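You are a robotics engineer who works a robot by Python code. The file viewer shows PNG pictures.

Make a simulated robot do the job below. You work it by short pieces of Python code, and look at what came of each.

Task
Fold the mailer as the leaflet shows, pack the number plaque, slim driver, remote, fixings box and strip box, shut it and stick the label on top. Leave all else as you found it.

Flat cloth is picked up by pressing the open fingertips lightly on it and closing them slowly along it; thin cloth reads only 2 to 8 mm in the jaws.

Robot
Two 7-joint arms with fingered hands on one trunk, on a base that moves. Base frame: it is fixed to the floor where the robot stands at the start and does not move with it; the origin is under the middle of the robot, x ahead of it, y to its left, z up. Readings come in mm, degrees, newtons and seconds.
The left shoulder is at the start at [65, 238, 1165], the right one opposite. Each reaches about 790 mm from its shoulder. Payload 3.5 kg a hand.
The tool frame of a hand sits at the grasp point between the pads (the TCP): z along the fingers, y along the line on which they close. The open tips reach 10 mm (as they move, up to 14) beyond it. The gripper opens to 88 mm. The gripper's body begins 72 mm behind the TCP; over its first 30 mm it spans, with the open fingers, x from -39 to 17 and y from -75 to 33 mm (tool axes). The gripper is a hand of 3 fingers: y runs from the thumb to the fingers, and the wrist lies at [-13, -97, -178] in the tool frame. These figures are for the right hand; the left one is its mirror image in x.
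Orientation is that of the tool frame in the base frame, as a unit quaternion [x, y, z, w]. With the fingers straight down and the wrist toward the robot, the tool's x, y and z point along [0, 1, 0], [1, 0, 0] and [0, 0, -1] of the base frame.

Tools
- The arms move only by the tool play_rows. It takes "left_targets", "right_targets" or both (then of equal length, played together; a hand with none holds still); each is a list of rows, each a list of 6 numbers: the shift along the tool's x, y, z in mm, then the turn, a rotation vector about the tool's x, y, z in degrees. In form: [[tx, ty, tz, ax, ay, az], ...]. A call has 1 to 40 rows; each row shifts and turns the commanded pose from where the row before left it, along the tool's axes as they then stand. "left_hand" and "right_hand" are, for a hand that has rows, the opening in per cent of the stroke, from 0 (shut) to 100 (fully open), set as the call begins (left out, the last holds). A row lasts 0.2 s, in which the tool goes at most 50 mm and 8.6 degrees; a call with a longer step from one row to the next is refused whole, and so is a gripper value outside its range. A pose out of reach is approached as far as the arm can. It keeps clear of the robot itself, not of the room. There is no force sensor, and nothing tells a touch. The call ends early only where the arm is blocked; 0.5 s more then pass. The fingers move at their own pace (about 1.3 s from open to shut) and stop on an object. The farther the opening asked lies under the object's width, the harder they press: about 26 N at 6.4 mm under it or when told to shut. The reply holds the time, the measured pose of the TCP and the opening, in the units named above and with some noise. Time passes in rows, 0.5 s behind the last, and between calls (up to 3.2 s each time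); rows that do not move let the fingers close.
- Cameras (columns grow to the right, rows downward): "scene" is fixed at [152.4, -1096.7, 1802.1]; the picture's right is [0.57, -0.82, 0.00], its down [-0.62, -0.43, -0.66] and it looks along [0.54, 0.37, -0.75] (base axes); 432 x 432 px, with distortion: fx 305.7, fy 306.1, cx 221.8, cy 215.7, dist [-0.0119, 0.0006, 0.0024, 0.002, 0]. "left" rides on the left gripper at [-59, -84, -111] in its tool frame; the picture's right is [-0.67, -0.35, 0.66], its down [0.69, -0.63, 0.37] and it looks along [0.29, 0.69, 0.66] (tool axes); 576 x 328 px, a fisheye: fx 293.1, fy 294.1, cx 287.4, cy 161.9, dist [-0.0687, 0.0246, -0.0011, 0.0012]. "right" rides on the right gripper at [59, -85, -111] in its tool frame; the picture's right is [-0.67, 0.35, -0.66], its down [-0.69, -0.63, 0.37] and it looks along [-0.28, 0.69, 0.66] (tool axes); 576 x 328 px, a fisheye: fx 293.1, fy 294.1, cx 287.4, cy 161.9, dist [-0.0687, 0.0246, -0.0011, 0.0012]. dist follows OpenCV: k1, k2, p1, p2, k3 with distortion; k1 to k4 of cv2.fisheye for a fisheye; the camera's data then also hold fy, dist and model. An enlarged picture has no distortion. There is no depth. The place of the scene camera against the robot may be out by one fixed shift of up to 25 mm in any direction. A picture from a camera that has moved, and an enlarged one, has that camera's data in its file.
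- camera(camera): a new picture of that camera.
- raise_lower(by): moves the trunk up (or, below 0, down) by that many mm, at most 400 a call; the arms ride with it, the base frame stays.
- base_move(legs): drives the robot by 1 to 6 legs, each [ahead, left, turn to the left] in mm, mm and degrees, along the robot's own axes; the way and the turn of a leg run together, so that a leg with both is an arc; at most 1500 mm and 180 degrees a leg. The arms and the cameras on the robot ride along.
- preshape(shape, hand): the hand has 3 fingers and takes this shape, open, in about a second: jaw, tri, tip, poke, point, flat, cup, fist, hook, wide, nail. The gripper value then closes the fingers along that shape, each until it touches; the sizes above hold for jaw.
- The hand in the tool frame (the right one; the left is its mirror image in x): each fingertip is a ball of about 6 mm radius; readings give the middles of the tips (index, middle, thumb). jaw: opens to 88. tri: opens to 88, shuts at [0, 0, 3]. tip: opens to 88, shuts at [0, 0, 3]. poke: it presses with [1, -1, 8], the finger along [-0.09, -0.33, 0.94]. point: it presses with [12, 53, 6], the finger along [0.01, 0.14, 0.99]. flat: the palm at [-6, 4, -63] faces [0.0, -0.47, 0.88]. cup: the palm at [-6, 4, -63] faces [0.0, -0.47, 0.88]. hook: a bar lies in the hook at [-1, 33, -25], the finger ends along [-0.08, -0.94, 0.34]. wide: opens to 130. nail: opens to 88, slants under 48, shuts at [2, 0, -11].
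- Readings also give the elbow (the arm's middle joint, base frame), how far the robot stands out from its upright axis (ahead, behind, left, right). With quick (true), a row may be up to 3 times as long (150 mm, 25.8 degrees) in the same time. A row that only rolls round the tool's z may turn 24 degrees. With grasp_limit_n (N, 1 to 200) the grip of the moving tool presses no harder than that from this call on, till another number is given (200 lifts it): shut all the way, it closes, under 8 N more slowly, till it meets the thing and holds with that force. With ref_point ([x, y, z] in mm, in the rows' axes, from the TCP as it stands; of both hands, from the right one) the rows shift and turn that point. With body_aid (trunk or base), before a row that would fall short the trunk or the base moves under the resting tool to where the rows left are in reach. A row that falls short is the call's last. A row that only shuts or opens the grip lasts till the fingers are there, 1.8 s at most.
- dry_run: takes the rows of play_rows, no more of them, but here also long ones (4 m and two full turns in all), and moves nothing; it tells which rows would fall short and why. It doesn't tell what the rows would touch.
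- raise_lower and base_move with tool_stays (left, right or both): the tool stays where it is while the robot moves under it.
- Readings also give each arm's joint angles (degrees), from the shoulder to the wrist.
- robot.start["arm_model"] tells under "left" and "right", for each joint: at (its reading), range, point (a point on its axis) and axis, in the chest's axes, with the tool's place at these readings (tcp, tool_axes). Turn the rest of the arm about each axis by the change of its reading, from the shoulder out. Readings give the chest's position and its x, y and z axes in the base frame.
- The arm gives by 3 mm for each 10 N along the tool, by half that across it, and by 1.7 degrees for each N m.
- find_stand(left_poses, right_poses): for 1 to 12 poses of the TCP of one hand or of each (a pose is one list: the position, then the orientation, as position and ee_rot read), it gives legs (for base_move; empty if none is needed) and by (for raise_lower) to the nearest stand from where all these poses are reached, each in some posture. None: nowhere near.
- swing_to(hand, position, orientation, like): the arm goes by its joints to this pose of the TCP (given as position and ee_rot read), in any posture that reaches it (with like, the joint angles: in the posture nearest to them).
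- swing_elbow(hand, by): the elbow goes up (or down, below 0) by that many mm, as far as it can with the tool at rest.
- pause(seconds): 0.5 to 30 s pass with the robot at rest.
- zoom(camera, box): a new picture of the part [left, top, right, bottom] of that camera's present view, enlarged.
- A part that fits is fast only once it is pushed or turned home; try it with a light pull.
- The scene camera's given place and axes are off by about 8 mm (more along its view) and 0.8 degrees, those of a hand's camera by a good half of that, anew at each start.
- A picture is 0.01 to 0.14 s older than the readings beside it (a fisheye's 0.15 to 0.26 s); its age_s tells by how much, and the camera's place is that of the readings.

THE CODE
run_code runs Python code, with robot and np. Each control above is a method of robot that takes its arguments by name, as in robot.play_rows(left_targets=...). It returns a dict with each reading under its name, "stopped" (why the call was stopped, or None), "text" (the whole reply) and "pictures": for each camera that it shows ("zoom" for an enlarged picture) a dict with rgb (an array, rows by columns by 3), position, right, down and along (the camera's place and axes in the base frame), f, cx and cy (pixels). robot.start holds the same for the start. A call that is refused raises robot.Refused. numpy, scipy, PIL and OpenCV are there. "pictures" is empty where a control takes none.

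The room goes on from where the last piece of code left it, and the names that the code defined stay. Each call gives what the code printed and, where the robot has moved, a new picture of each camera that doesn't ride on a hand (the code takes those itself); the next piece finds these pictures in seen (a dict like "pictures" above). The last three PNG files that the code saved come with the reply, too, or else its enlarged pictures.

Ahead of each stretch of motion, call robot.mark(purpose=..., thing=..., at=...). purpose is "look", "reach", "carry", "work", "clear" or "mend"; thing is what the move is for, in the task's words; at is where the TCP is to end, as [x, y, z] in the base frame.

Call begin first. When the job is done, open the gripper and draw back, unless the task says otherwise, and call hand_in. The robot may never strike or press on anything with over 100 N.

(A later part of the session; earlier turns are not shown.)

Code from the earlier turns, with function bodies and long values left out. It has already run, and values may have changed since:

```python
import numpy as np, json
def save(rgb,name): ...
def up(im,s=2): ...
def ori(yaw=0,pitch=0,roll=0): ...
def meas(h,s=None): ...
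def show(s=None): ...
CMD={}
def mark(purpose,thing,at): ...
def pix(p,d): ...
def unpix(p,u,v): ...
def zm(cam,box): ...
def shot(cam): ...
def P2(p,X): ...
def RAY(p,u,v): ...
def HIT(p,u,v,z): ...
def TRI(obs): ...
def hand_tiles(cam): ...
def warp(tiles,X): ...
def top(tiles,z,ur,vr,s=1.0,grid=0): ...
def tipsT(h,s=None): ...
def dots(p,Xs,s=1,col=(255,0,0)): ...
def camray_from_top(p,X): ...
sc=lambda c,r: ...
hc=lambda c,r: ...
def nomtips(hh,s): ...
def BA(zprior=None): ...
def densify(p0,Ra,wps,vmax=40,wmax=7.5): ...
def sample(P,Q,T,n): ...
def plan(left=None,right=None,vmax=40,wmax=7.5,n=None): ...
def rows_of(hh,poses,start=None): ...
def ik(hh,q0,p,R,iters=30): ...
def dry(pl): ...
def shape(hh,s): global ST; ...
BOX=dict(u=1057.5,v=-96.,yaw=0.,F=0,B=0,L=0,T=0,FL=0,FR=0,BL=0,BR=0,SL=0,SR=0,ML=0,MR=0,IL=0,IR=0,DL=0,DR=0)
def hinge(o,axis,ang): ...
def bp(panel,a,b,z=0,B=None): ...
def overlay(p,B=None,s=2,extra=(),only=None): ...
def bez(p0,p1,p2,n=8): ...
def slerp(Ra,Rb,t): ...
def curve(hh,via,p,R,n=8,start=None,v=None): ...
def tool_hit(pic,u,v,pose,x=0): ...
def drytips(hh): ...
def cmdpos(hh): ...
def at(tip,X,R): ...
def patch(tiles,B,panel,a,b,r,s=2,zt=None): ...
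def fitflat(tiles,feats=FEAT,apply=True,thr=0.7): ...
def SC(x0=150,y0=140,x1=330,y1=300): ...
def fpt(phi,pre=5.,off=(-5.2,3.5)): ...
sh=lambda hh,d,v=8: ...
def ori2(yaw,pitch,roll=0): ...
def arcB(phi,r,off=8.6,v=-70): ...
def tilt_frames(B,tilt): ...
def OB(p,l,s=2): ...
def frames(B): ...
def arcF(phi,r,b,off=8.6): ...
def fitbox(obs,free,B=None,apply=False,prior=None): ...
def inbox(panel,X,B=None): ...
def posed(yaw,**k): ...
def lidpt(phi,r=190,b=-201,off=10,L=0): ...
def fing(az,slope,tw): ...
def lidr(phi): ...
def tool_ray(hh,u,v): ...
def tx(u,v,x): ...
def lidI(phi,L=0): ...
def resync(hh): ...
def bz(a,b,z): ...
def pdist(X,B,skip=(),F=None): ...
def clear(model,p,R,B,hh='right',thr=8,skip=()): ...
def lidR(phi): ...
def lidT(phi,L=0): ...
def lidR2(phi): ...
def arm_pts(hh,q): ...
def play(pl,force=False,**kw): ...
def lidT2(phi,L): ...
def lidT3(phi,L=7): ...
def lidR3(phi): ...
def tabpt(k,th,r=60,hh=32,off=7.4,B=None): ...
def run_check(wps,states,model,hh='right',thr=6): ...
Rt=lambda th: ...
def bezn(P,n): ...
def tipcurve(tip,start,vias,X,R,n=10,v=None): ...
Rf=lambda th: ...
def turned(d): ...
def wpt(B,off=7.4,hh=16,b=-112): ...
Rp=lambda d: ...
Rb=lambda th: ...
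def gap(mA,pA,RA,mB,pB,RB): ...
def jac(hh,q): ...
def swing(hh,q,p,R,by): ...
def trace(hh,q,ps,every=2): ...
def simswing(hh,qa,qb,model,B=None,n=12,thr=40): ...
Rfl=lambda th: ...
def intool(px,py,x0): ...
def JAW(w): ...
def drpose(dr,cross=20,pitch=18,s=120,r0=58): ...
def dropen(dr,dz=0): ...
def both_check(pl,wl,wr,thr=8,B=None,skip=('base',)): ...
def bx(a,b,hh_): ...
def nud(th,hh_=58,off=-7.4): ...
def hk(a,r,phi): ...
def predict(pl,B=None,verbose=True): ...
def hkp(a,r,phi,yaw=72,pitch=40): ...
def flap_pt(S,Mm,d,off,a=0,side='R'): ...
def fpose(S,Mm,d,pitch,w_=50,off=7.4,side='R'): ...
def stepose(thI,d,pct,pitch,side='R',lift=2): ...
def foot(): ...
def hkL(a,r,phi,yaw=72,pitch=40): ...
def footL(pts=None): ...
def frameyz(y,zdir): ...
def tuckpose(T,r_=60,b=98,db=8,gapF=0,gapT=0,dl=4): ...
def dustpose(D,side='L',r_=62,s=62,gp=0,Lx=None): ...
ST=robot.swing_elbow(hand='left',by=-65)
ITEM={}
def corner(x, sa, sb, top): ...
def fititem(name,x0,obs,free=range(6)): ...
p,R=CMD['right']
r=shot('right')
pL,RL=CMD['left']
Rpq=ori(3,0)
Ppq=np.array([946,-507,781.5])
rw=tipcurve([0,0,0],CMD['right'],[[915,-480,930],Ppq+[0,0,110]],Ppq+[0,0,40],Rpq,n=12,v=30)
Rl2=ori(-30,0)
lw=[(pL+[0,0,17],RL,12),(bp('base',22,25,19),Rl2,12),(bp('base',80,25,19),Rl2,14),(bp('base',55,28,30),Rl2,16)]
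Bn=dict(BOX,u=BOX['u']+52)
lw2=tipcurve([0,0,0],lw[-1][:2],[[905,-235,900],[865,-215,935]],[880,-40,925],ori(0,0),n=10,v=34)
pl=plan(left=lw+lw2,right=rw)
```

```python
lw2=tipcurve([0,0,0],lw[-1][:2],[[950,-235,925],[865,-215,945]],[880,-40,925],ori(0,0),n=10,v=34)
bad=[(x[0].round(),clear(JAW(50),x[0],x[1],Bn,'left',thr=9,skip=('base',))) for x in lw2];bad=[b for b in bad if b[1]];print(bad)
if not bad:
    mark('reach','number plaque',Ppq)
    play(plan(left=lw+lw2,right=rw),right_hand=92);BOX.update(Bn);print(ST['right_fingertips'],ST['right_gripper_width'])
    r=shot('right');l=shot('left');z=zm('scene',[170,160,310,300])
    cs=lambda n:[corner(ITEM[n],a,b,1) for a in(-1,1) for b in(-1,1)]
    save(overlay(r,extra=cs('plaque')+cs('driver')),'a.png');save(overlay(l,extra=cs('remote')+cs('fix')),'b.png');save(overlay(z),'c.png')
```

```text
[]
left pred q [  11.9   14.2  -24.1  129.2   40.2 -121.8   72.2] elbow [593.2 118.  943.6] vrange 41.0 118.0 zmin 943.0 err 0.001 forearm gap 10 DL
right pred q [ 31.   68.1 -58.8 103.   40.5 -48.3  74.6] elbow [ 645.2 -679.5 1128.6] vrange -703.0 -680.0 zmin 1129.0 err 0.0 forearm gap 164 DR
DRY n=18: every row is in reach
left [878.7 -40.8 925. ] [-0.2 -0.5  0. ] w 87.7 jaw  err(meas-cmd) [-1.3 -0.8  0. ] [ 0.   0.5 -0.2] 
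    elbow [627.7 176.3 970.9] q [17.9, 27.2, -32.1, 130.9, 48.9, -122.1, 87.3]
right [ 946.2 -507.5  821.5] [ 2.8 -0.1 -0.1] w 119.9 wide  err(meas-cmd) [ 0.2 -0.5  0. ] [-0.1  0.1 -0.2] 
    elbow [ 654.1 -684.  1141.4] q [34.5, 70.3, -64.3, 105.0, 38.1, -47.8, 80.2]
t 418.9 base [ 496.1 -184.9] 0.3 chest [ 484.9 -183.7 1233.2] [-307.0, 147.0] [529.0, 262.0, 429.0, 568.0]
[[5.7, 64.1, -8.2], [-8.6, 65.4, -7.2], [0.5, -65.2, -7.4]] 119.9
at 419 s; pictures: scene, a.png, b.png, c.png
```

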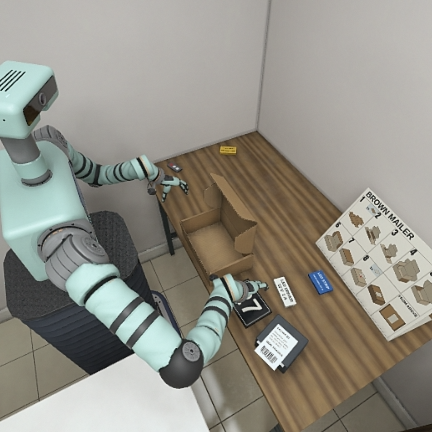

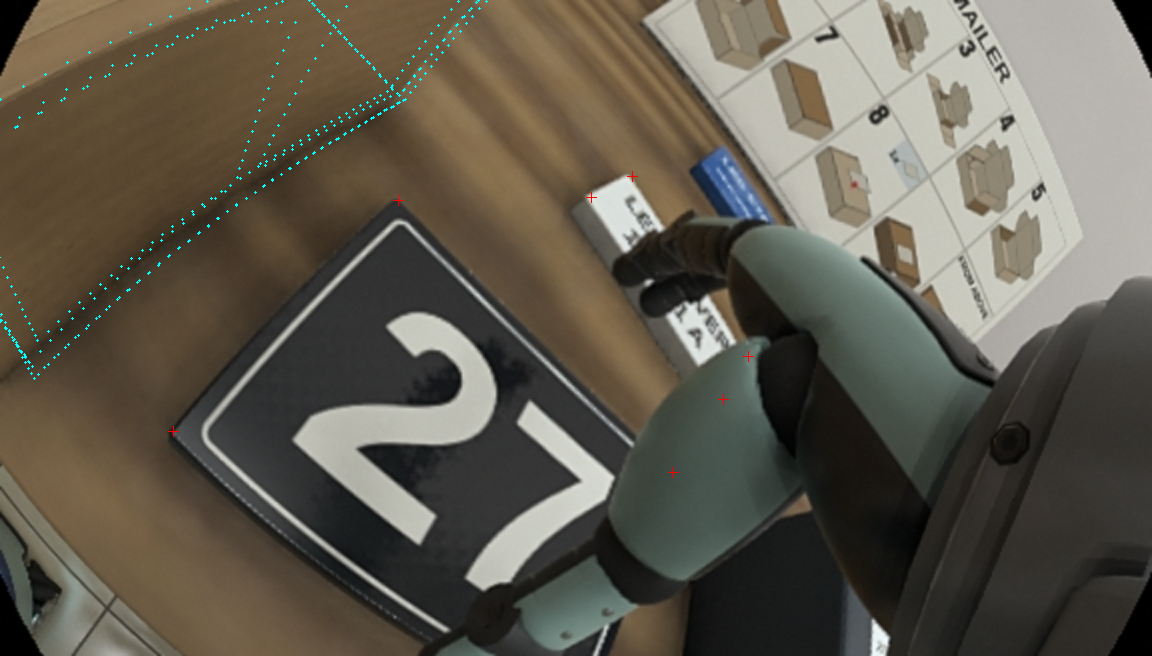

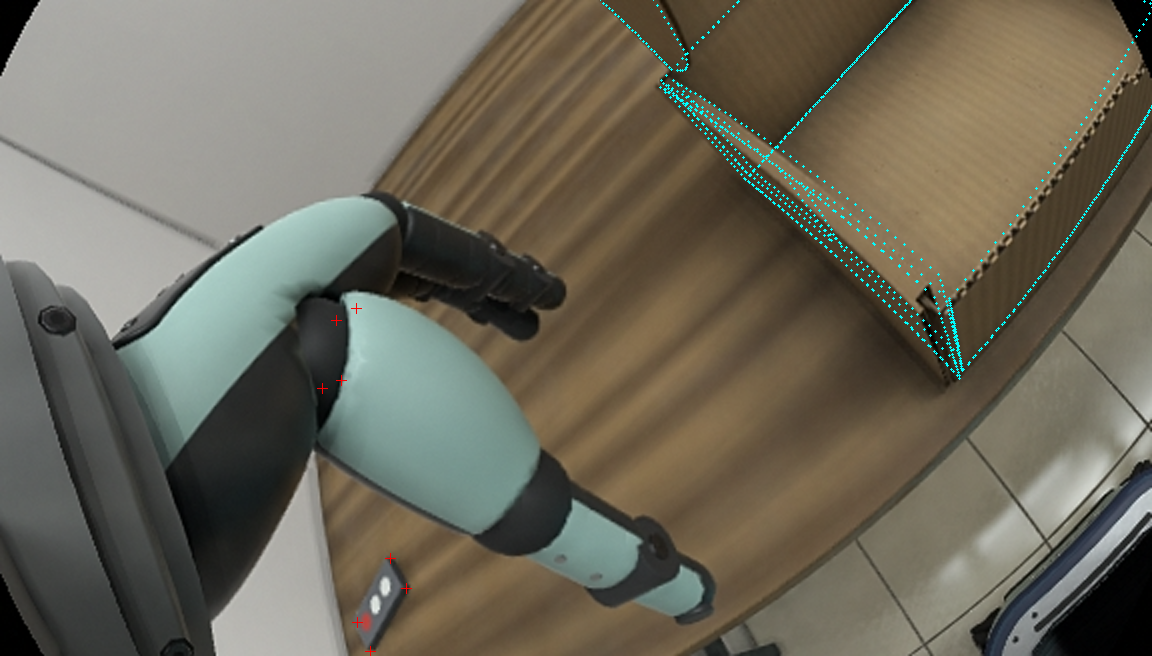

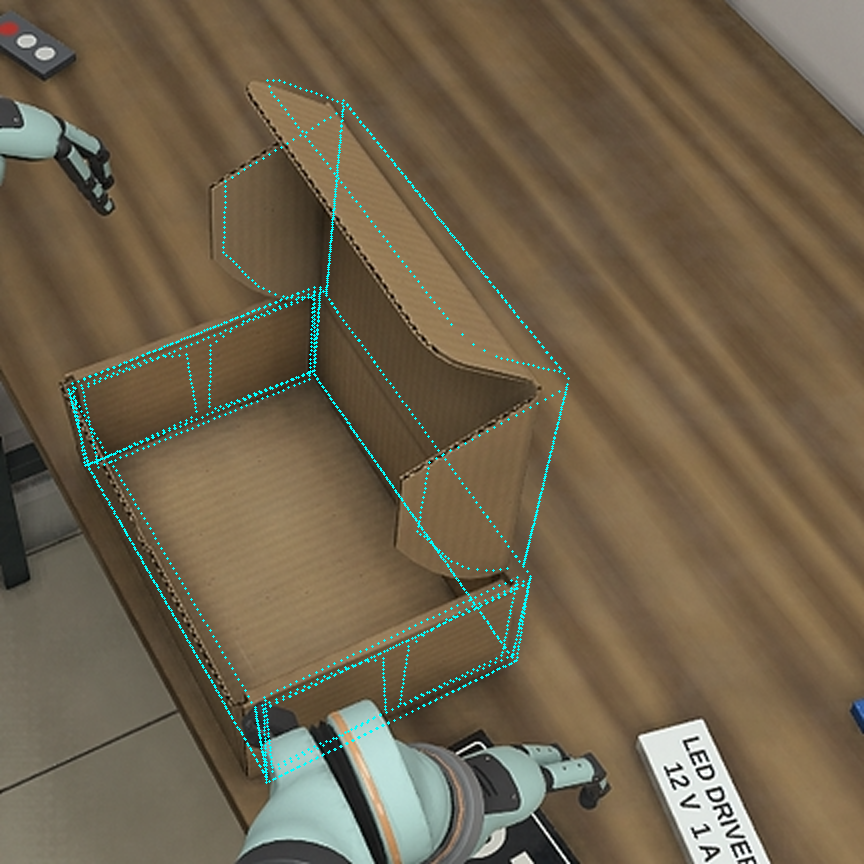

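```python
fitbox(OB(z,[(247,775,'SR',-88,-133.5),(244,706,'SR',-88,-221.5),(66,377,'SL',-88,221.5),(510,585,'SR',88,-221.5),(211,188,'DL',310.5,201),(402,478,'DR',310.5,-201),(540,388,'L',345,-122.5)])+OB(l,[(946,386,'SL',-88,133.5),(658,86,'SL',88,221.5)]),['u','v','yaw','L'],apply=True)
save(overlay(z),'c.png')
play(plan(right=[(Ppq+[0,0,12],Rpq,14),(Ppq+[0,0,0.5],Rpq,6)]),quiet=True)
play(plan(right=[(Ppq+[0,0,0.5],Rpq,6,3)]),right_hand=70,grasp_limit_n=18);print(ST['right_fingertips'],tipsT('right'))
r=shot('right');save(overlay(r,extra=cs('plaque')),'a.png')
```

```text
{'u': 949.2, 'v': -258.0, 'yaw': -1.3, 'L': 2.2} res [3.3 0.4 1.5 3.7 1.2 2.1 1.6 2.2 2.2]
right pred q [ 32.3  64.9 -65.2  97.2  32.8 -42.9  78.9] elbow [ 656.6 -670.1 1115. ] vrange -678.0 -670.0 zmin 1115.0 err 0.0 forearm gap 162 table
DRY n=4: every row is in reach
right pred q [ 32.1  64.8 -64.8  97.2  32.9 -43.   78.6] elbow [ 656.  -670.2 1114.1] vrange -670.0 -670.0 zmin 1114.0 err 0.0 forearm gap 162 table
DRY n=3: every row is in reach
left [878.5 -40.6 925. ] [-0.2 -0.5  0. ] w 87.7 jaw  err(meas-cmd) [-1.5 -0.6  0. ] [ 0.   0.5 -0.2] 
    elbow [627.7 176.3 970.9] q [17.9, 27.2, -32.1, 130.9, 48.9, -122.1, 87.3]
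right [ 945.2 -508.4  783.5] [2.7 0.4 0. ] w 108.1 wide  err(meas-cmd) [-0.8 -1.4  1.5] [ 0.  -0.4 -0.3] 
    elbow [ 654.9 -670.  1115.6] q [31.5, 65.2, -64.1, 98.6, 32.1, -44.2, 79.8]
t 421.6 base [ 496.1 -185. ] 0.3 chest [ 484.7 -183.5 1233.2] [-307.0, 147.0] [522.0, 262.0, 430.0, 558.0]
[[5.4, 58.4, -2.9], [-9.0, 59.8, -1.3], [0.3, -59.0, -3.6]] [[1003.3 -500.2  786.8]
 [1005.3 -514.6  785.2]
 [ 886.2 -510.8  786.7]]
at 422 s; pictures: scene, c.png, a.png
```

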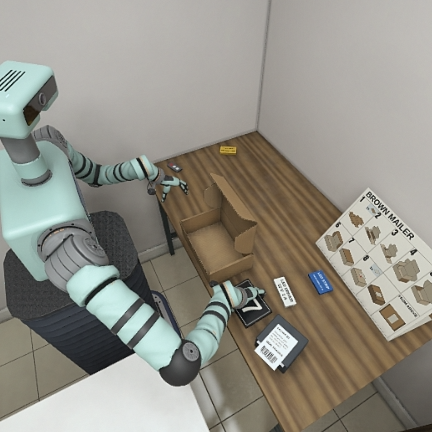

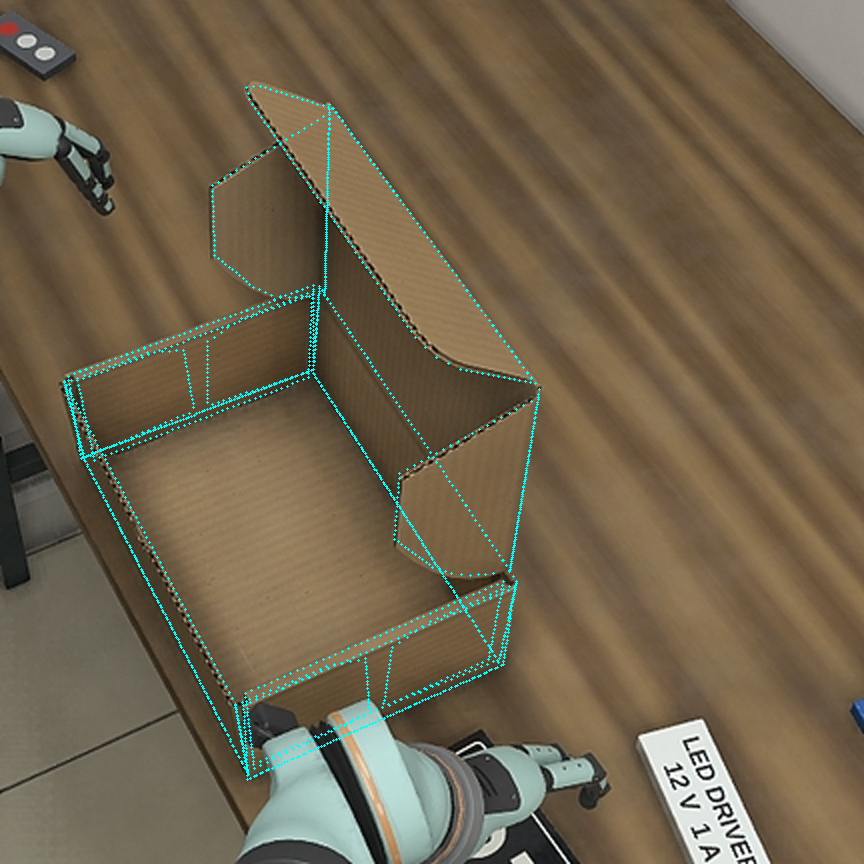

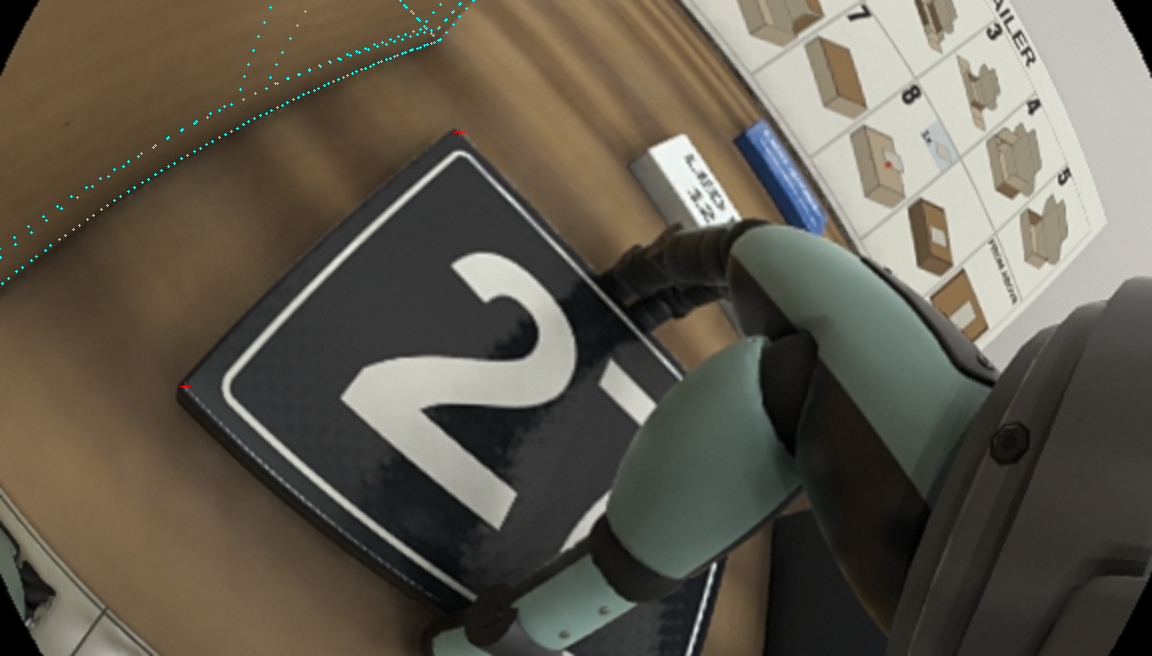

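```python
p,R=meas('right');rel_pq=[R.T@(x-p) for x in cs('plaque')]
Ppl=bp('base',3,0,0);Ppl[2]=785.5;Rpl=ori(BOX['yaw'],0)
mark('carry','number plaque',Ppl)
play(plan(right=[(Ppq+[0,0,8],Rpq,6),(Ppq+[-3,0,30],Rpq,12)]));print(ST['right_fingertips'])
r=shot('right');p,R=meas('right');save(overlay(r,extra=[p+R@x for x in rel_pq]),'a.png')
```

```text
right pred q [ 33.4  68.9 -64.3 102.8  36.6 -46.1  79.3] elbow [ 653.2 -679.8 1134.3] vrange -680.0 -671.0 zmin 1117.0 err 0.001 forearm gap 165 SR
DRY n=4: every row is in reach
left [878.8 -40.9 924.9] [-0.2 -0.5  0. ] w 87.7 jaw  err(meas-cmd) [-1.2 -0.9 -0.1] [ 0.   0.5 -0.2] 
    elbow [627.7 176.3 970.9] q [17.9, 27.2, -32.1, 130.9, 48.9, -122.1, 87.3]
right [ 942.1 -507.   811.8] [2.7 0.1 0.1] w 105.3 wide  err(meas-cmd) [-0.9  0.   0.3] [ 0.1 -0.1 -0.3] 
    elbow [ 650.5 -682.6 1134.6] q [32.6, 69.2, -63.3, 104.3, 36.3, -47.5, 80.2]
t 422.9 base [ 496.1 -185. ] 0.3 chest [ 485.2 -184.  1233.2] [-307.0, 147.0] [518.0, 262.0, 429.0, 568.0]
[[6.2, 57.4, -2.8], [-8.2, 56.7, -2.5], [0.3, -59.0, -3.6]]
at 423 s; pictures: scene, a.png
```

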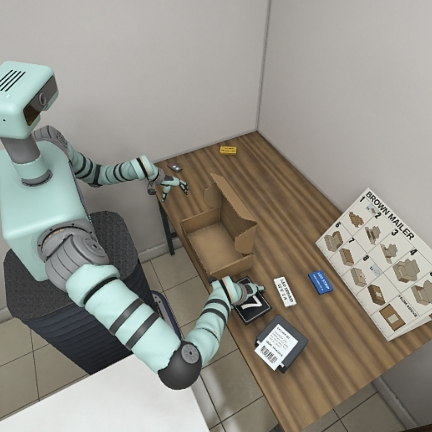

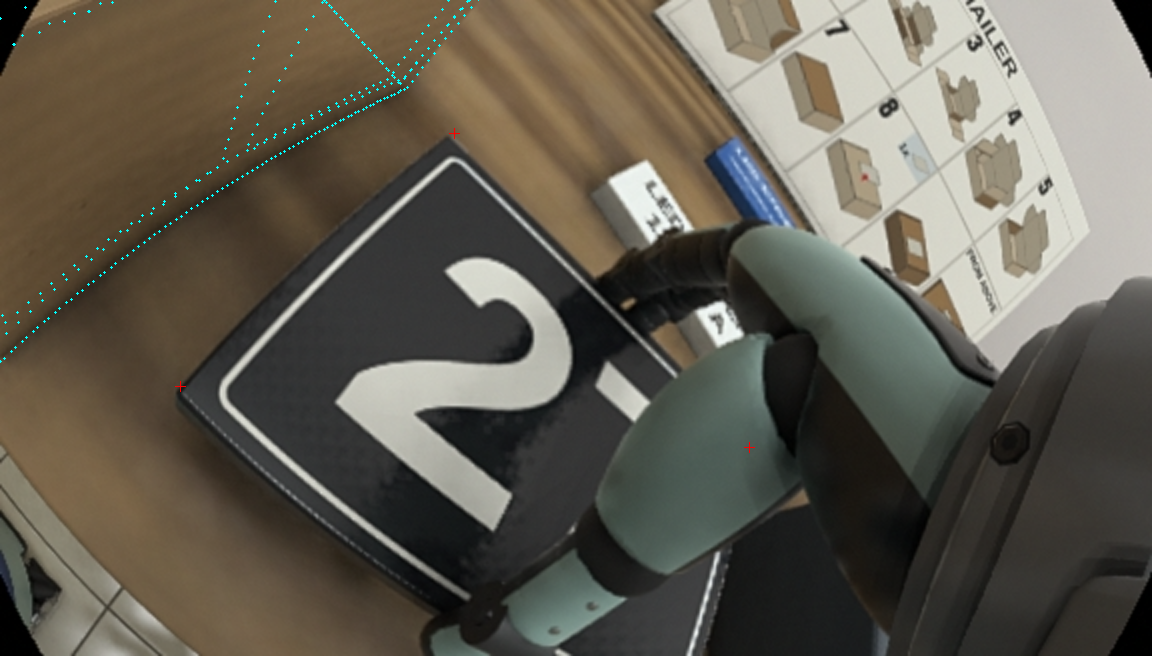

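```python
from scipy.interpolate import CubicSpline, PchipInterpolator
def spline(start,pts,Rend,n=16,v=30,rfrac=(0,1)):
    P=np.array([start[0]]+[np.array(x,float) for x in pts]);t=np.r_[0,np.cumsum(np.linalg.norm(np.diff(P,axis=0),axis=1))];t/=t[-1]
    S=PchipInterpolator(t,P);return [(S(x),slerp(start[1],Rend,float(np.clip((x-rfrac[0])/(rfrac[1]-rfrac[0]),0,1))),v) for x in np.linspace(0,1,n+1)[1:]]
def withitem(model,name,zb=4):
    x=ITEM[name];m=dict(model)
    for i,fx in enumerate(np.linspace(-1,1,7)):
        for j,fy in enumerate((-1,0,1)): m['o%d%d'%(i,j)]=([fx*x[4]/2,fy*x[3]/2,zb],0.5);m['p%d%d'%(i,j)]=([fx*x[4]/2,fy*x[3]/2,zb-x[5]],0.5)
    return m
def WIDE(w_=60):
    m=JAW(50);m.update({'I':([5,w_,-3],6),'M':([-9,w_,-3],6),'T':([0,-w_,-3],7),'Id':([6,w_+3,-18],7),'Md':([-10,w_+3,-18],7),'Ip':([8,w_-2,-35],8),'Mp':([-11,w_-2,-35],8),'Td':([0,-w_+3,-19],8),'Tp':([2,-48,-46],10)});return m
def pathcheck(wps,model,hh,thr=9,B=None):
    bad=0
    for x in wps:
        t=clear(model,x[0],x[1],B or BOX,hh,thr,skip=('base',));t=', '.join(s_ for s_ in t.split(', ') if s_ and 'table' not in s_)
        if t: print(x[0].round(),t[:150]);bad+=1
    return bad
BOX.update(F=87)
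car=spline(CMD['right'],[[915,-503,875],[893,-470,902],[890,-380,905],[897,-300,905],[935,-262,898],[Ppl[0],Ppl[1],865],Ppl+[0,0,14]],Rpl,n=26,v=26,rfrac=(0,.6))+[(Ppl+[0,0,1],Rpl,6)]
bad=pathcheck(car,withitem(WIDE(),'plaque'),'right');pl=plan(right=car);predict(pl)
print(min(gap(JAW(50),*CMD['left'],WIDE(),b,Bq)[0] for b,Bq in pl['right']))
```

```text
[ 890. -382.  905.] Ip-DR 4-
[ 890. -365.  905.] Mp-DR 4-
right pred q [ 45.3  30.8 -72.6  93.2  35.6 -82.8 107.1] elbow [ 745.3 -522.3 1042.5] vrange -703.0 -522.0 zmin 1042.0 err 0.0 forearm gap 66 F
77.04624292289382
at 423 s; pictures: none, as the robot has not moved
```

```python
car=spline(CMD['right'],[[912,-503,875],[884,-470,901],[877,-380,903],[890,-298,903],[935,-262,896],[Ppl[0],Ppl[1],865],Ppl+[0,0,14]],Rpl,n=26,v=26,rfrac=(0,.6))+[(Ppl+[0,0,1.5],Rpl,6)]
if not pathcheck(car,withitem(WIDE(),'plaque'),'right'):
    play(plan(right=car));print(ST['right_fingertips'])
    r=shot('right');p,R=meas('right');save(overlay(r,extra=[p+R@x for x in rel_pq]),'a.png');save(overlay(zm('scene',[170,160,310,300])),'c.png')
```

```text
right pred q [ 44.9  30.7 -72.1  93.3  35.5 -83.  106.7] elbow [ 744.  -522.3 1041.1] vrange -705.0 -522.0 zmin 1041.0 err 0.0 forearm gap 66 F
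DRY n=20: every row is in reach
left [878.7 -40.3 925.2] [-0.2 -0.5  0. ] w 87.7 jaw  err(meas-cmd) [-1.3 -0.3  0.2] [ 0.   0.5 -0.2] 
    elbow [627.9 174.6 969.1] q [17.9, 27.1, -32.0, 131.1, 49.1, -122.4, 87.4]
right [ 952.6 -256.9  788.6] [-1.3 -0.2  0.1] w 106.3 wide  err(meas-cmd) [0.4 1.1 1.6] [0.1 0.2 0. ] 
    elbow [ 744.8 -524.3 1042. ] q [45.9, 31.2, -72.7, 94.3, 36.6, -83.9, 107.9]
t 427.3 base [ 496.1 -185. ] 0.3 chest [ 483.9 -183.5 1232.5] [-307.0, 147.0] [529.0, 262.0, 430.0, 404.0]
[[5.3, 58.5, -2.7], [-8.2, 56.7, -2.5], [1.0, -58.8, -2.7]]
at 427 s; pictures: scene, a.png, c.png
```

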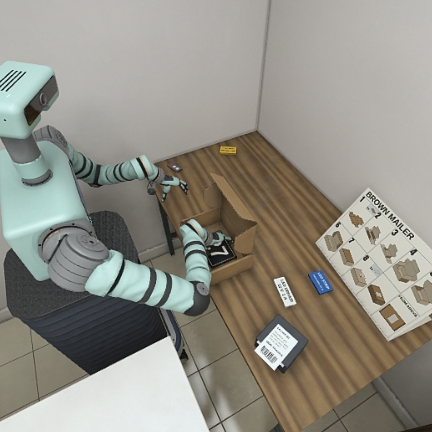

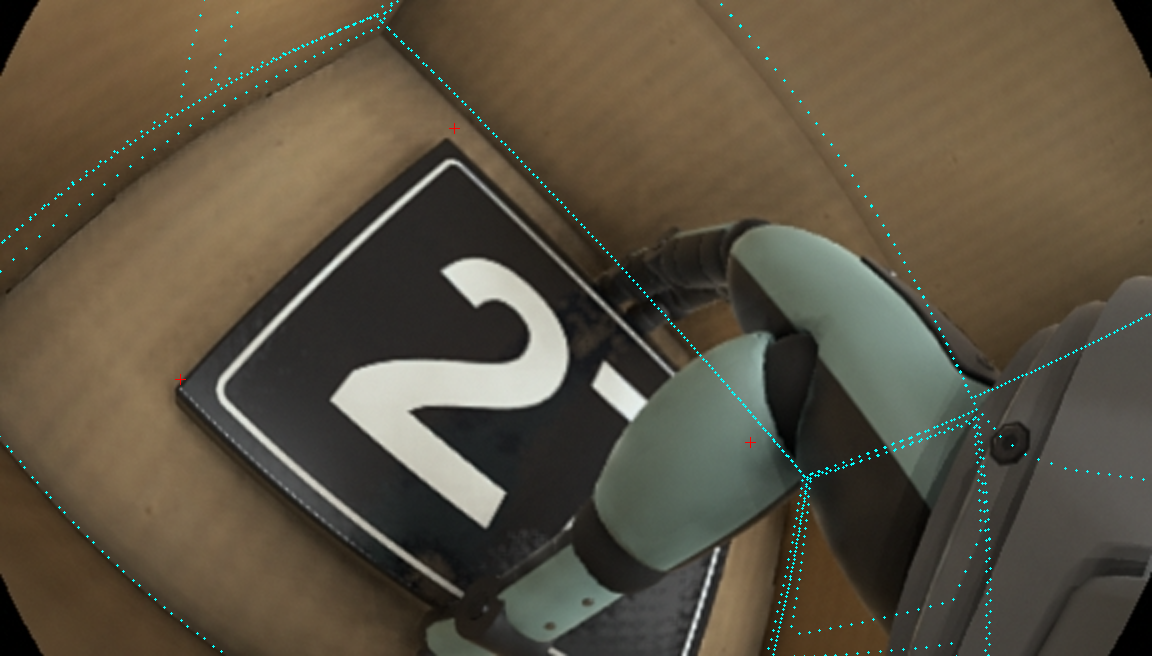

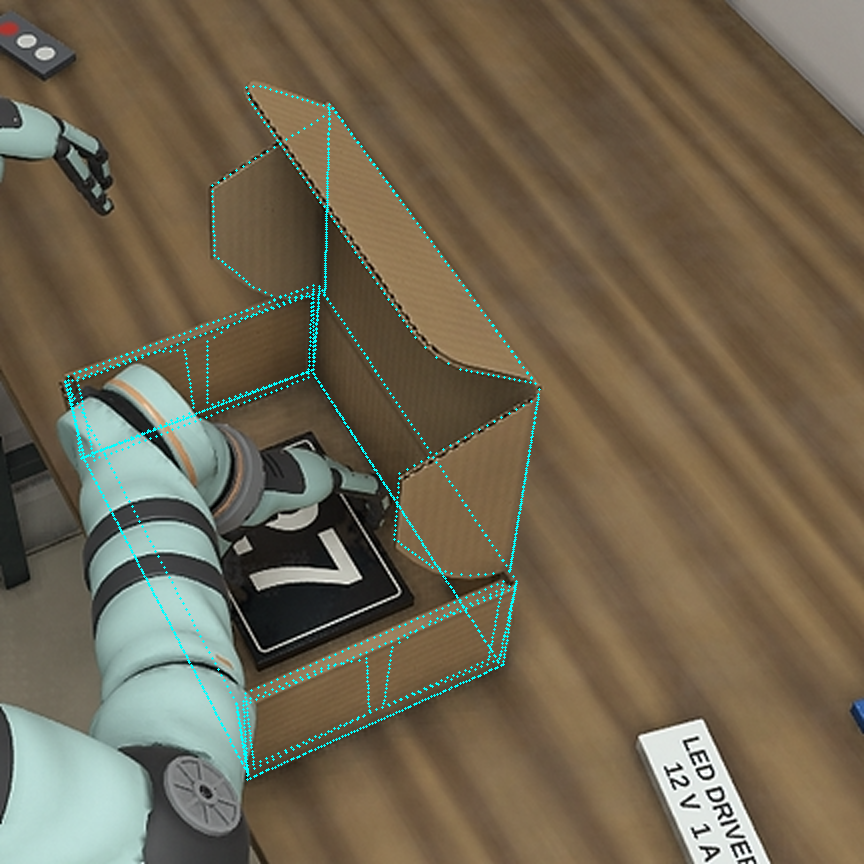

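```python
s=shot('scene');r=shot('right');l=shot('left')
save(up(s['rgb'],2),'a.png');save(overlay(r),'b.png');save(overlay(l),'c.png')
show()
```

```text
left [878.7 -40.3 925.2] [-0.2 -0.5  0. ] w 87.7 jaw  err(meas-cmd) [-1.3 -0.3  0.2] [ 0.   0.5 -0.2] 
    elbow [627.9 174.6 969.1] q [17.9, 27.1, -32.0, 131.1, 49.1, -122.4, 87.4]
right [ 952.6 -256.9  788.6] [-1.3 -0.2  0.1] w 106.3 wide  err(meas-cmd) [0.4 1.1 1.6] [0.1 0.2 0. ] 
    elbow [ 744.8 -524.3 1042. ] q [45.9, 31.2, -72.7, 94.3, 36.6, -83.9, 107.9]
t 427.3 base [ 496.1 -185. ] 0.3 chest [ 483.9 -183.5 1232.5] [-307.0, 147.0] [529.0, 262.0, 430.0, 404.0]
at 427 s; pictures: a.png, b.png, c.png
```

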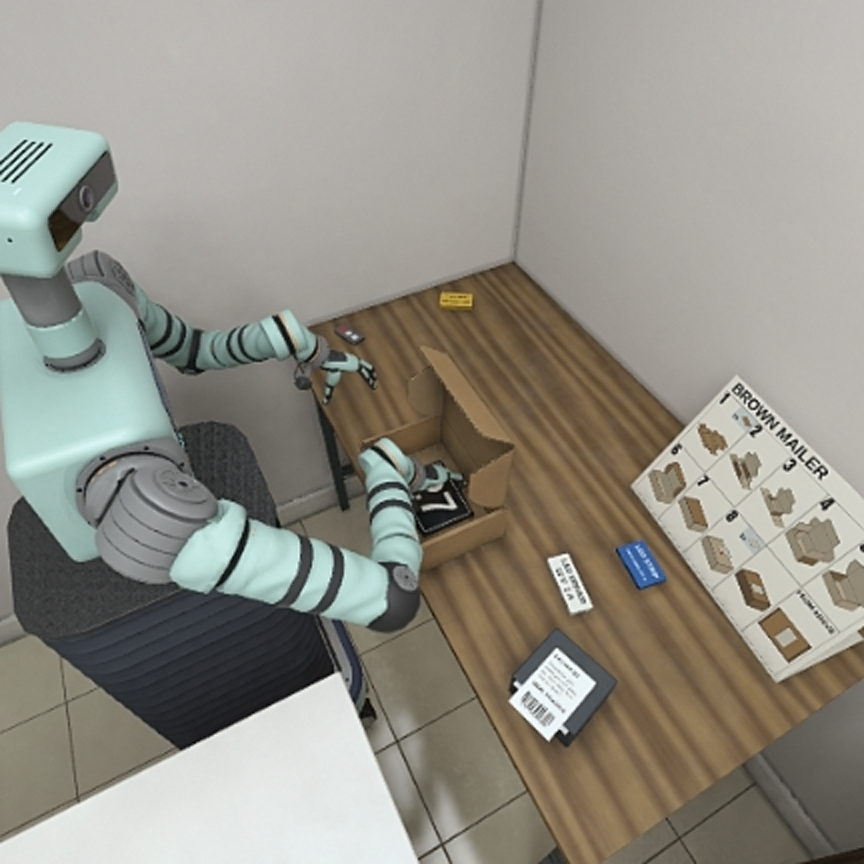

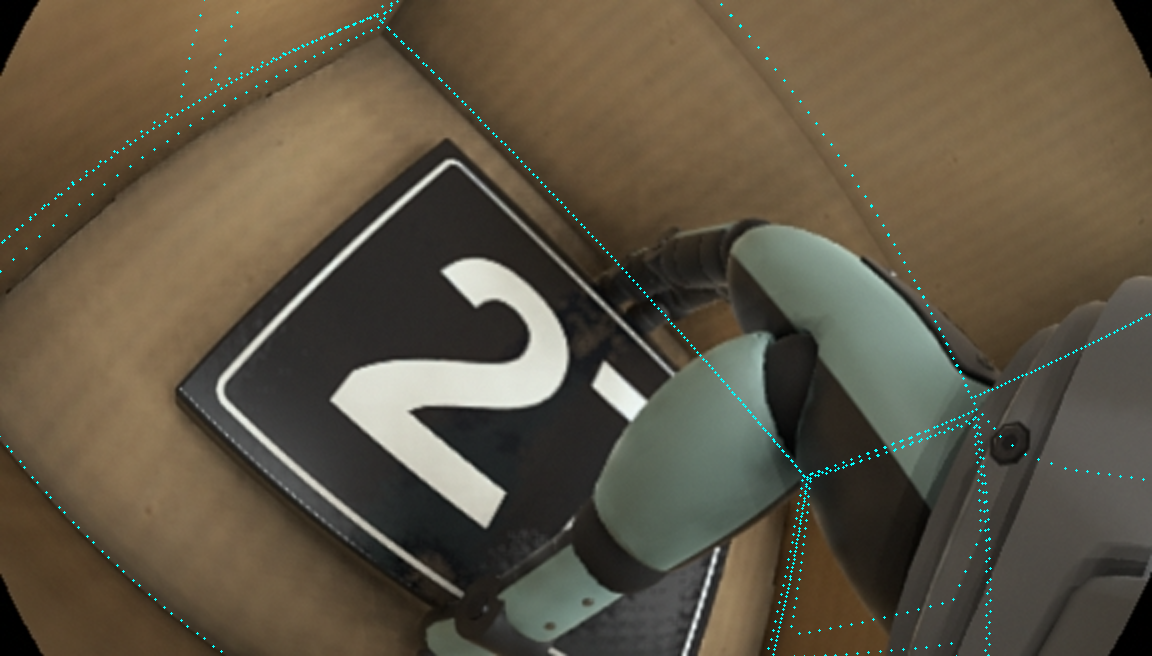

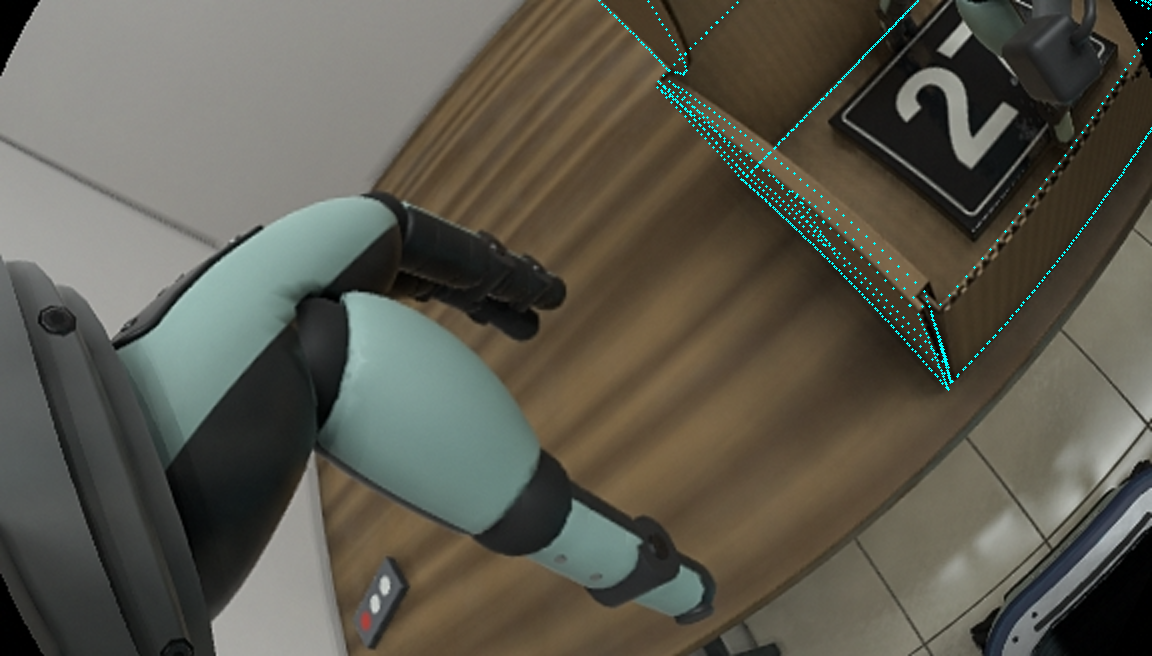

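```python
p0,Ra=CMD['right']
Rd=ori(-11.8,0)
w1=[(np.array([951,-258,815.]),Ra,20)]
w2=spline((w1[0][0],Ra),[(935,-262,865),(893,-296,903),(879,-370,905),(900,-460,900),(1000,-528,880),(1075,-535.5,850)],Rd,n=24,v=34,rfrac=(0.5,1))
print(pathcheck([(p0,Ra)]+w1+w2,WIDE(67),'right',9))
pl=plan(right=w1+w2);predict(pl);dry(pl)
print(ST['right_fingertips'])
```

```text
[ 952. -258.  787.] Id-B 6+, Md-B 6+
[ 940. -261.  856.] T-F 6+
[ 931. -264.  871.] T-F 0+
[ 879. -360.  905.] Mp-DR 8+
[ 879. -380.  905.] Ip-DR 7-
5
right pred q [ 49.1  56.6 -62.3  75.4  55.7 -52.7  71.8] elbow [ 728.7 -628.1 1130.9] vrange -694.0 -527.0 zmin 1050.0 err 0.0 forearm gap 83 F
DRY n=17: every row is in reach
[[5.3, 58.5, -2.7], [-8.2, 56.7, -2.5], [1.0, -58.8, -2.7]]
at 427 s; pictures: scene
```

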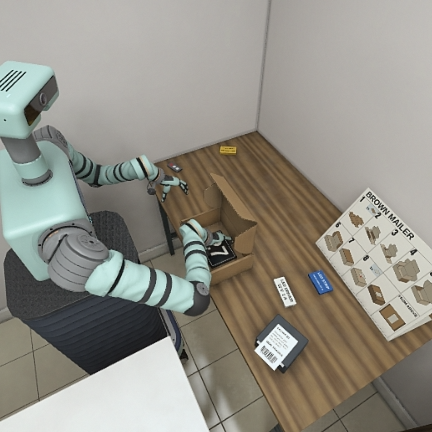

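```python
w1=[(p0,Ra,20,1),(np.array([950,-258,822.]),Ra,18)]
w2=spline((w1[-1][0],Ra),[(940,-260,868),(897,-296,903),(879,-370,905),(900,-460,900),(1000,-528,880),(1078,-536,845)],Rd,n=24,v=34,rfrac=(0.5,1))
print(pathcheck(w2[:3],WIDE(60),'right',9),pathcheck(w2[3:],JAW(42),'right',9))
mark('clear','number plaque',w1[-1][0])
play(plan(right=[(p0,Ra,20,2)]),right_hand=91,quiet=True);print(ST['right_fingertips'],ST['right_gripper_width'])
play(plan(right=w1[1:]),quiet=True)
mark('reach','slim driver',w2[-1][0])
play(plan(right=w2),right_hand=52)
print(ST['right_fingertips'])
r=shot('right');save(overlay(r,extra=cs('driver')),'b.png')
l=shot('left');save(overlay(l,extra=cs('remote')),'c.png')
```

```text
0 0
right pred q [ 45.9  31.  -73.1  93.2  36.  -82.6 107.4] elbow [ 746.1 -522.3 1044.4] vrange -522.0 -522.0 zmin 1044.0 err 0.0 forearm gap 67 F
DRY n=2: every row is in reach
[[4.7, 64.6, -7.6], [-9.3, 65.1, -6.1], [0.2, -65.6, -8.4]] 118.9
right pred q [ 47.1  33.2 -70.5  99.6  41.1 -89.2 108.4] elbow [ 750.6 -531.3 1054.5] vrange -531.0 -527.0 zmin 1049.0 err 0.0 forearm gap 82 F
DRY n=2: every row is in reach
right pred q [ 49.5  55.9 -63.1  73.8  55.6 -51.5  71.2] elbow [ 731.6 -624.9 1129.3] vrange -694.0 -540.0 zmin 1065.0 err 0.0 forearm gap 98 DR
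DRY n=15: every row is in reach
left [879.5 -41.4 924.2] [-0.2 -0.5  0.1] w 87.7 jaw  err(meas-cmd) [-0.5 -1.4 -0.8] [ 0.1  0.5 -0.2] 
    elbow [628.5 174.6 969.7] q [17.9, 27.0, -31.9, 131.3, 49.3, -122.9, 87.5]
right [1077.1 -537.8  845.5] [-11.9  -0.    0. ] w 68.0 wide  err(meas-cmd) [-0.9 -1.8  0.5] [ 0.   0.  -0.1] 
    elbow [ 726.5 -629.4 1123.5] q [48.4, 56.7, -61.1, 76.1, 55.2, -53.6, 72.0]
t 434.0 base [ 496.1 -185. ] 0.3 chest [ 485.2 -183.9 1231.4] [-307.0, 147.0] [641.0, 262.0, 429.0, 515.0]
[[4.2, 39.8, 2.8], [-9.5, 40.1, 3.0], [-0.2, -40.8, 2.9]]
at 434 s; pictures: scene, b.png, c.png
```

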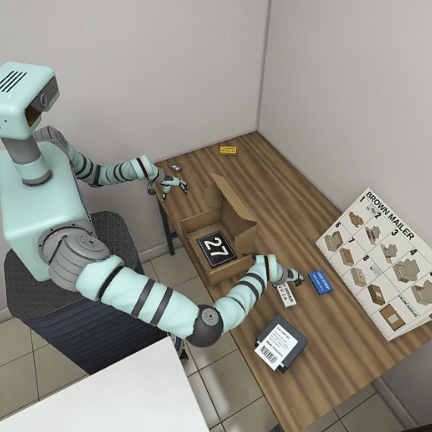

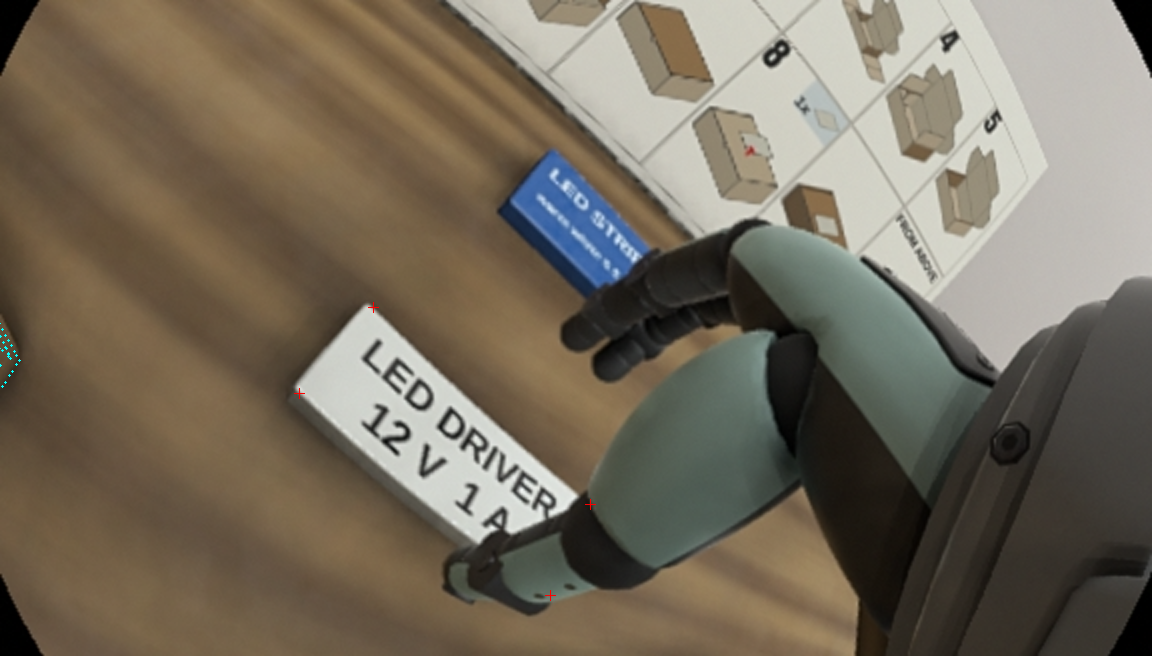

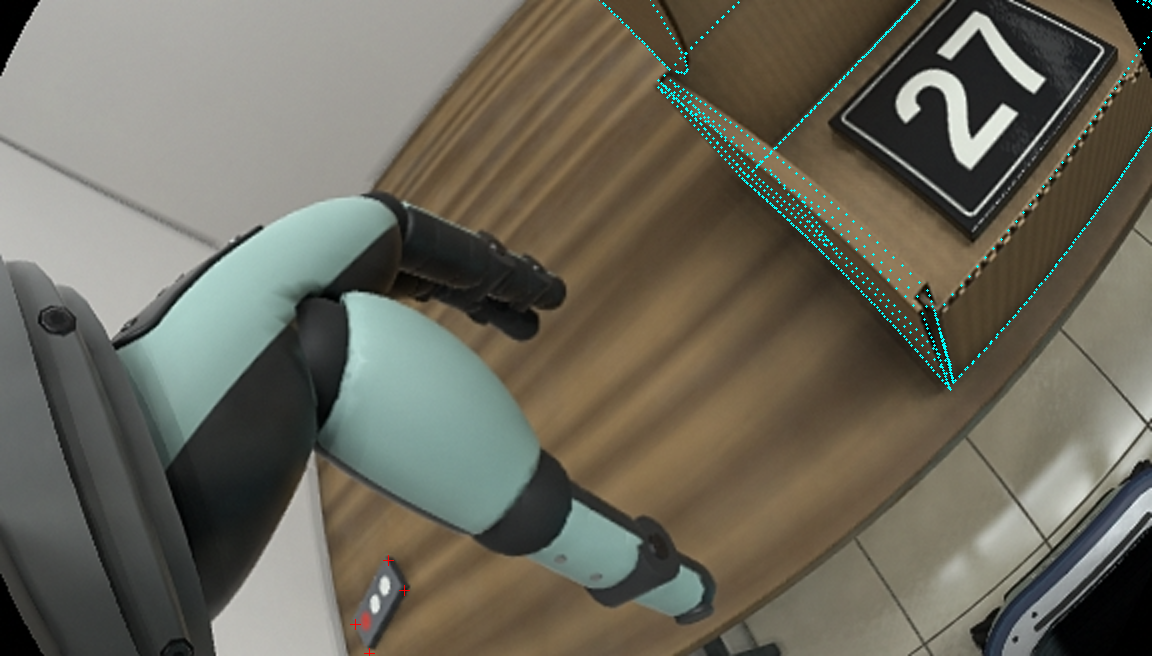

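```python
zl=zm('right',[270,0,480,150]);save(zl['rgb'],'c.png')
pg=np.array([1085,-536.5,789.8])
mark('reach','slim driver',pg)
play(plan(right=[(np.array([1084.5,-536.5,815.]),Rd,22),(pg,Rd,12)]),quiet=True)
play(plan(right=[(pg,Rd,10,1)]),right_hand=0,grasp_limit_n=14)
print(ST['right_fingertips'])
r=shot('right');save(overlay(r,extra=cs('driver')),'b.png')
```

```text
right pred q [ 47.5  48.  -63.1  61.3  51.1 -43.6  66.2] elbow [ 739.7 -597.3 1096.3] vrange -616.0 -597.0 zmin 1096.0 err 0.001 forearm gap 121 DR
DRY n=4: every row is in reach
right pred q [ 48.   48.  -64.2  61.   51.2 -43.2  66.7] elbow [ 740.7 -597.5 1098. ] vrange -598.0 -598.0 zmin 1098.0 err 0.0 forearm gap 121 DR
DRY n=1: every row is in reach
left [879.2 -41.4 924.3] [-0.2 -0.5  0.1] w 87.7 jaw  err(meas-cmd) [-0.8 -1.4 -0.7] [ 0.1  0.5 -0.2] 
    elbow [624.9 176.5 973.5] q [17.8, 27.1, -32.0, 131.1, 49.0, -122.4, 87.4]
right [1084.2 -538.3  790.4] [-11.9  -0.    0. ] w 36.8 wide  err(meas-cmd) [-0.8 -1.8  0.6] [ 0.   0.  -0.1] 
    elbow [ 737.4 -603.4 1101.1] q [47.6, 49.0, -63.9, 63.1, 50.7, -44.3, 68.1]
t 437.1 base [ 496.1 -185. ] 0.3 chest [ 484.6 -185.  1231.5] [-307.0, 147.0] [641.0, 262.0, 429.0, 486.0]
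[[4.7, 23.4, 2.9], [-9.6, 23.0, 2.4], [-0.2, -26.4, 1.9]]
at 437 s; pictures: scene, c.png, b.png
```

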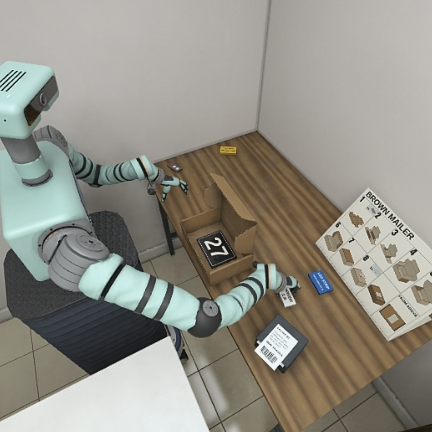

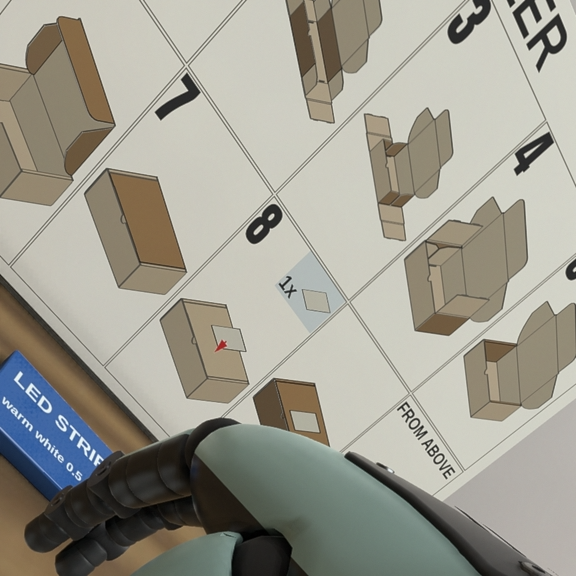

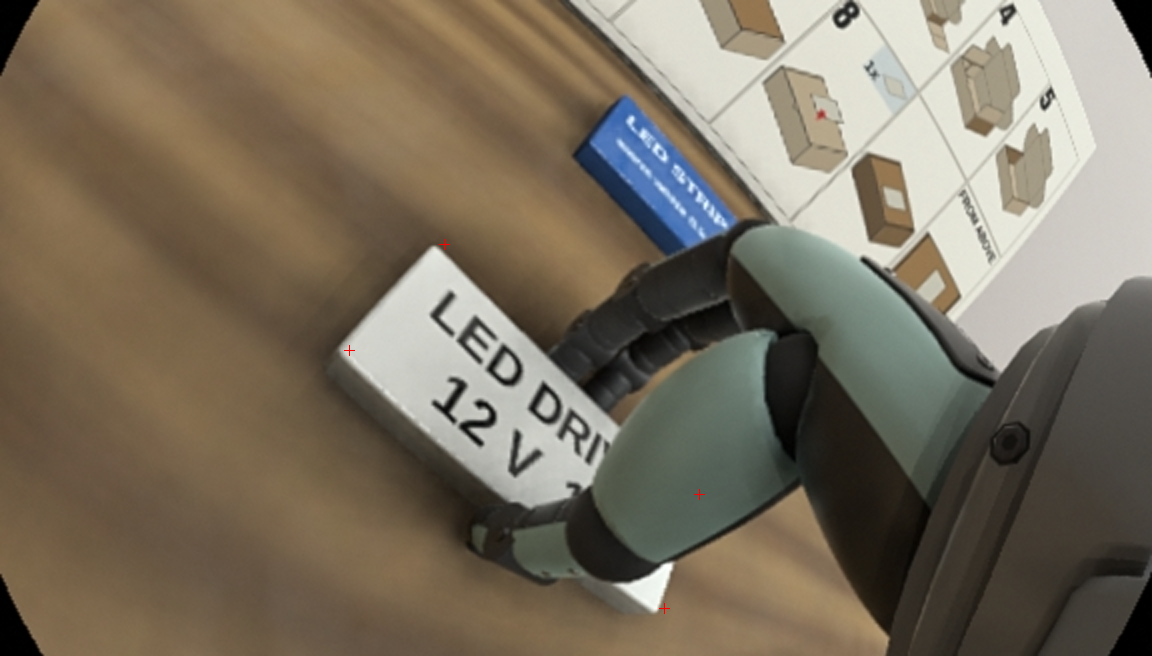

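```python
p0,Ra=CMD['right'];Rb=ori(-1.3,0)
pp=bp('base',5,-46,0);pp[2]=802.0;print(pp)
w1=[(p0+[-2,0,22],Ra,14)]
w2=spline(w1[0][:2],[(1040,-530,860),(940,-495,896),(888,-430,905),(884,-360,905),(905,-312,897),(942,-305,862),(pp[0],pp[1],825)],Rb,n=26,v=32,rfrac=(0.05,0.55))
w3=[(pp,Rb,10)]
M=withitem(JAW(25),'driver',11)
print(pathcheck(w1+w2+w3,M,'right',9))
pl=plan(right=w1+w2+w3);predict(pl);dry(pl)
```

```text
[ 953.2 -304.1  802. ]
0
right pred q [ 43.6  38.9 -69.8  99.7  37.3 -81.3 103.9] elbow [ 733.4 -563.5 1054.7] vrange -695.0 -564.0 zmin 1055.0 err 0.001 forearm gap 81 F
DRY n=19: every row is in reach
at 437 s; pictures: scene
```

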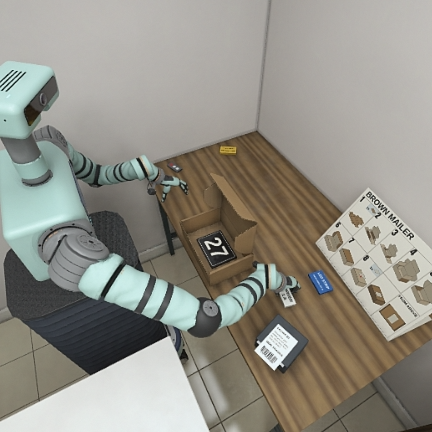

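```python
mark('carry','slim driver',pp)
play(pl)
r=shot('right');save(overlay(r),'b.png')
l=shot('left');save(overlay(l,extra=cs('remote')),'c.png')
```

```text
right pred q [ 43.6  38.9 -69.8  99.7  37.3 -81.3 103.9] elbow [ 733.4 -563.5 1054.7] vrange -695.0 -564.0 zmin 1055.0 err 0.001 forearm gap 81 F
DRY n=19: every row is in reach
left [878.1 -39.2 925. ] [-0.2 -0.5  0.1] w 87.7 jaw  err(meas-cmd) [-1.9  0.8  0. ] [ 0.1  0.5 -0.2] 
    elbow [623.9 174.2 968.5] q [17.9, 27.0, -32.0, 131.2, 49.2, -122.6, 87.5]
right [ 952.1 -303.7  803.8] [-1.3 -0.1 -0.2] w 35.4 wide  err(meas-cmd) [-1.1  0.5  1.8] [-0.2  0.1 -0. ] 
    elbow [ 735.8 -565.8 1057.3] q [43.7, 39.2, -69.8, 100.7, 38.0, -82.5, 104.4]
t 441.3 base [ 496.1 -185. ] 0.3 chest [ 484.2 -183.  1232.3] [-307.0, 147.0] [512.0, 262.0, 429.0, 447.0]
at 441 s; pictures: scene, b.png, c.png
```

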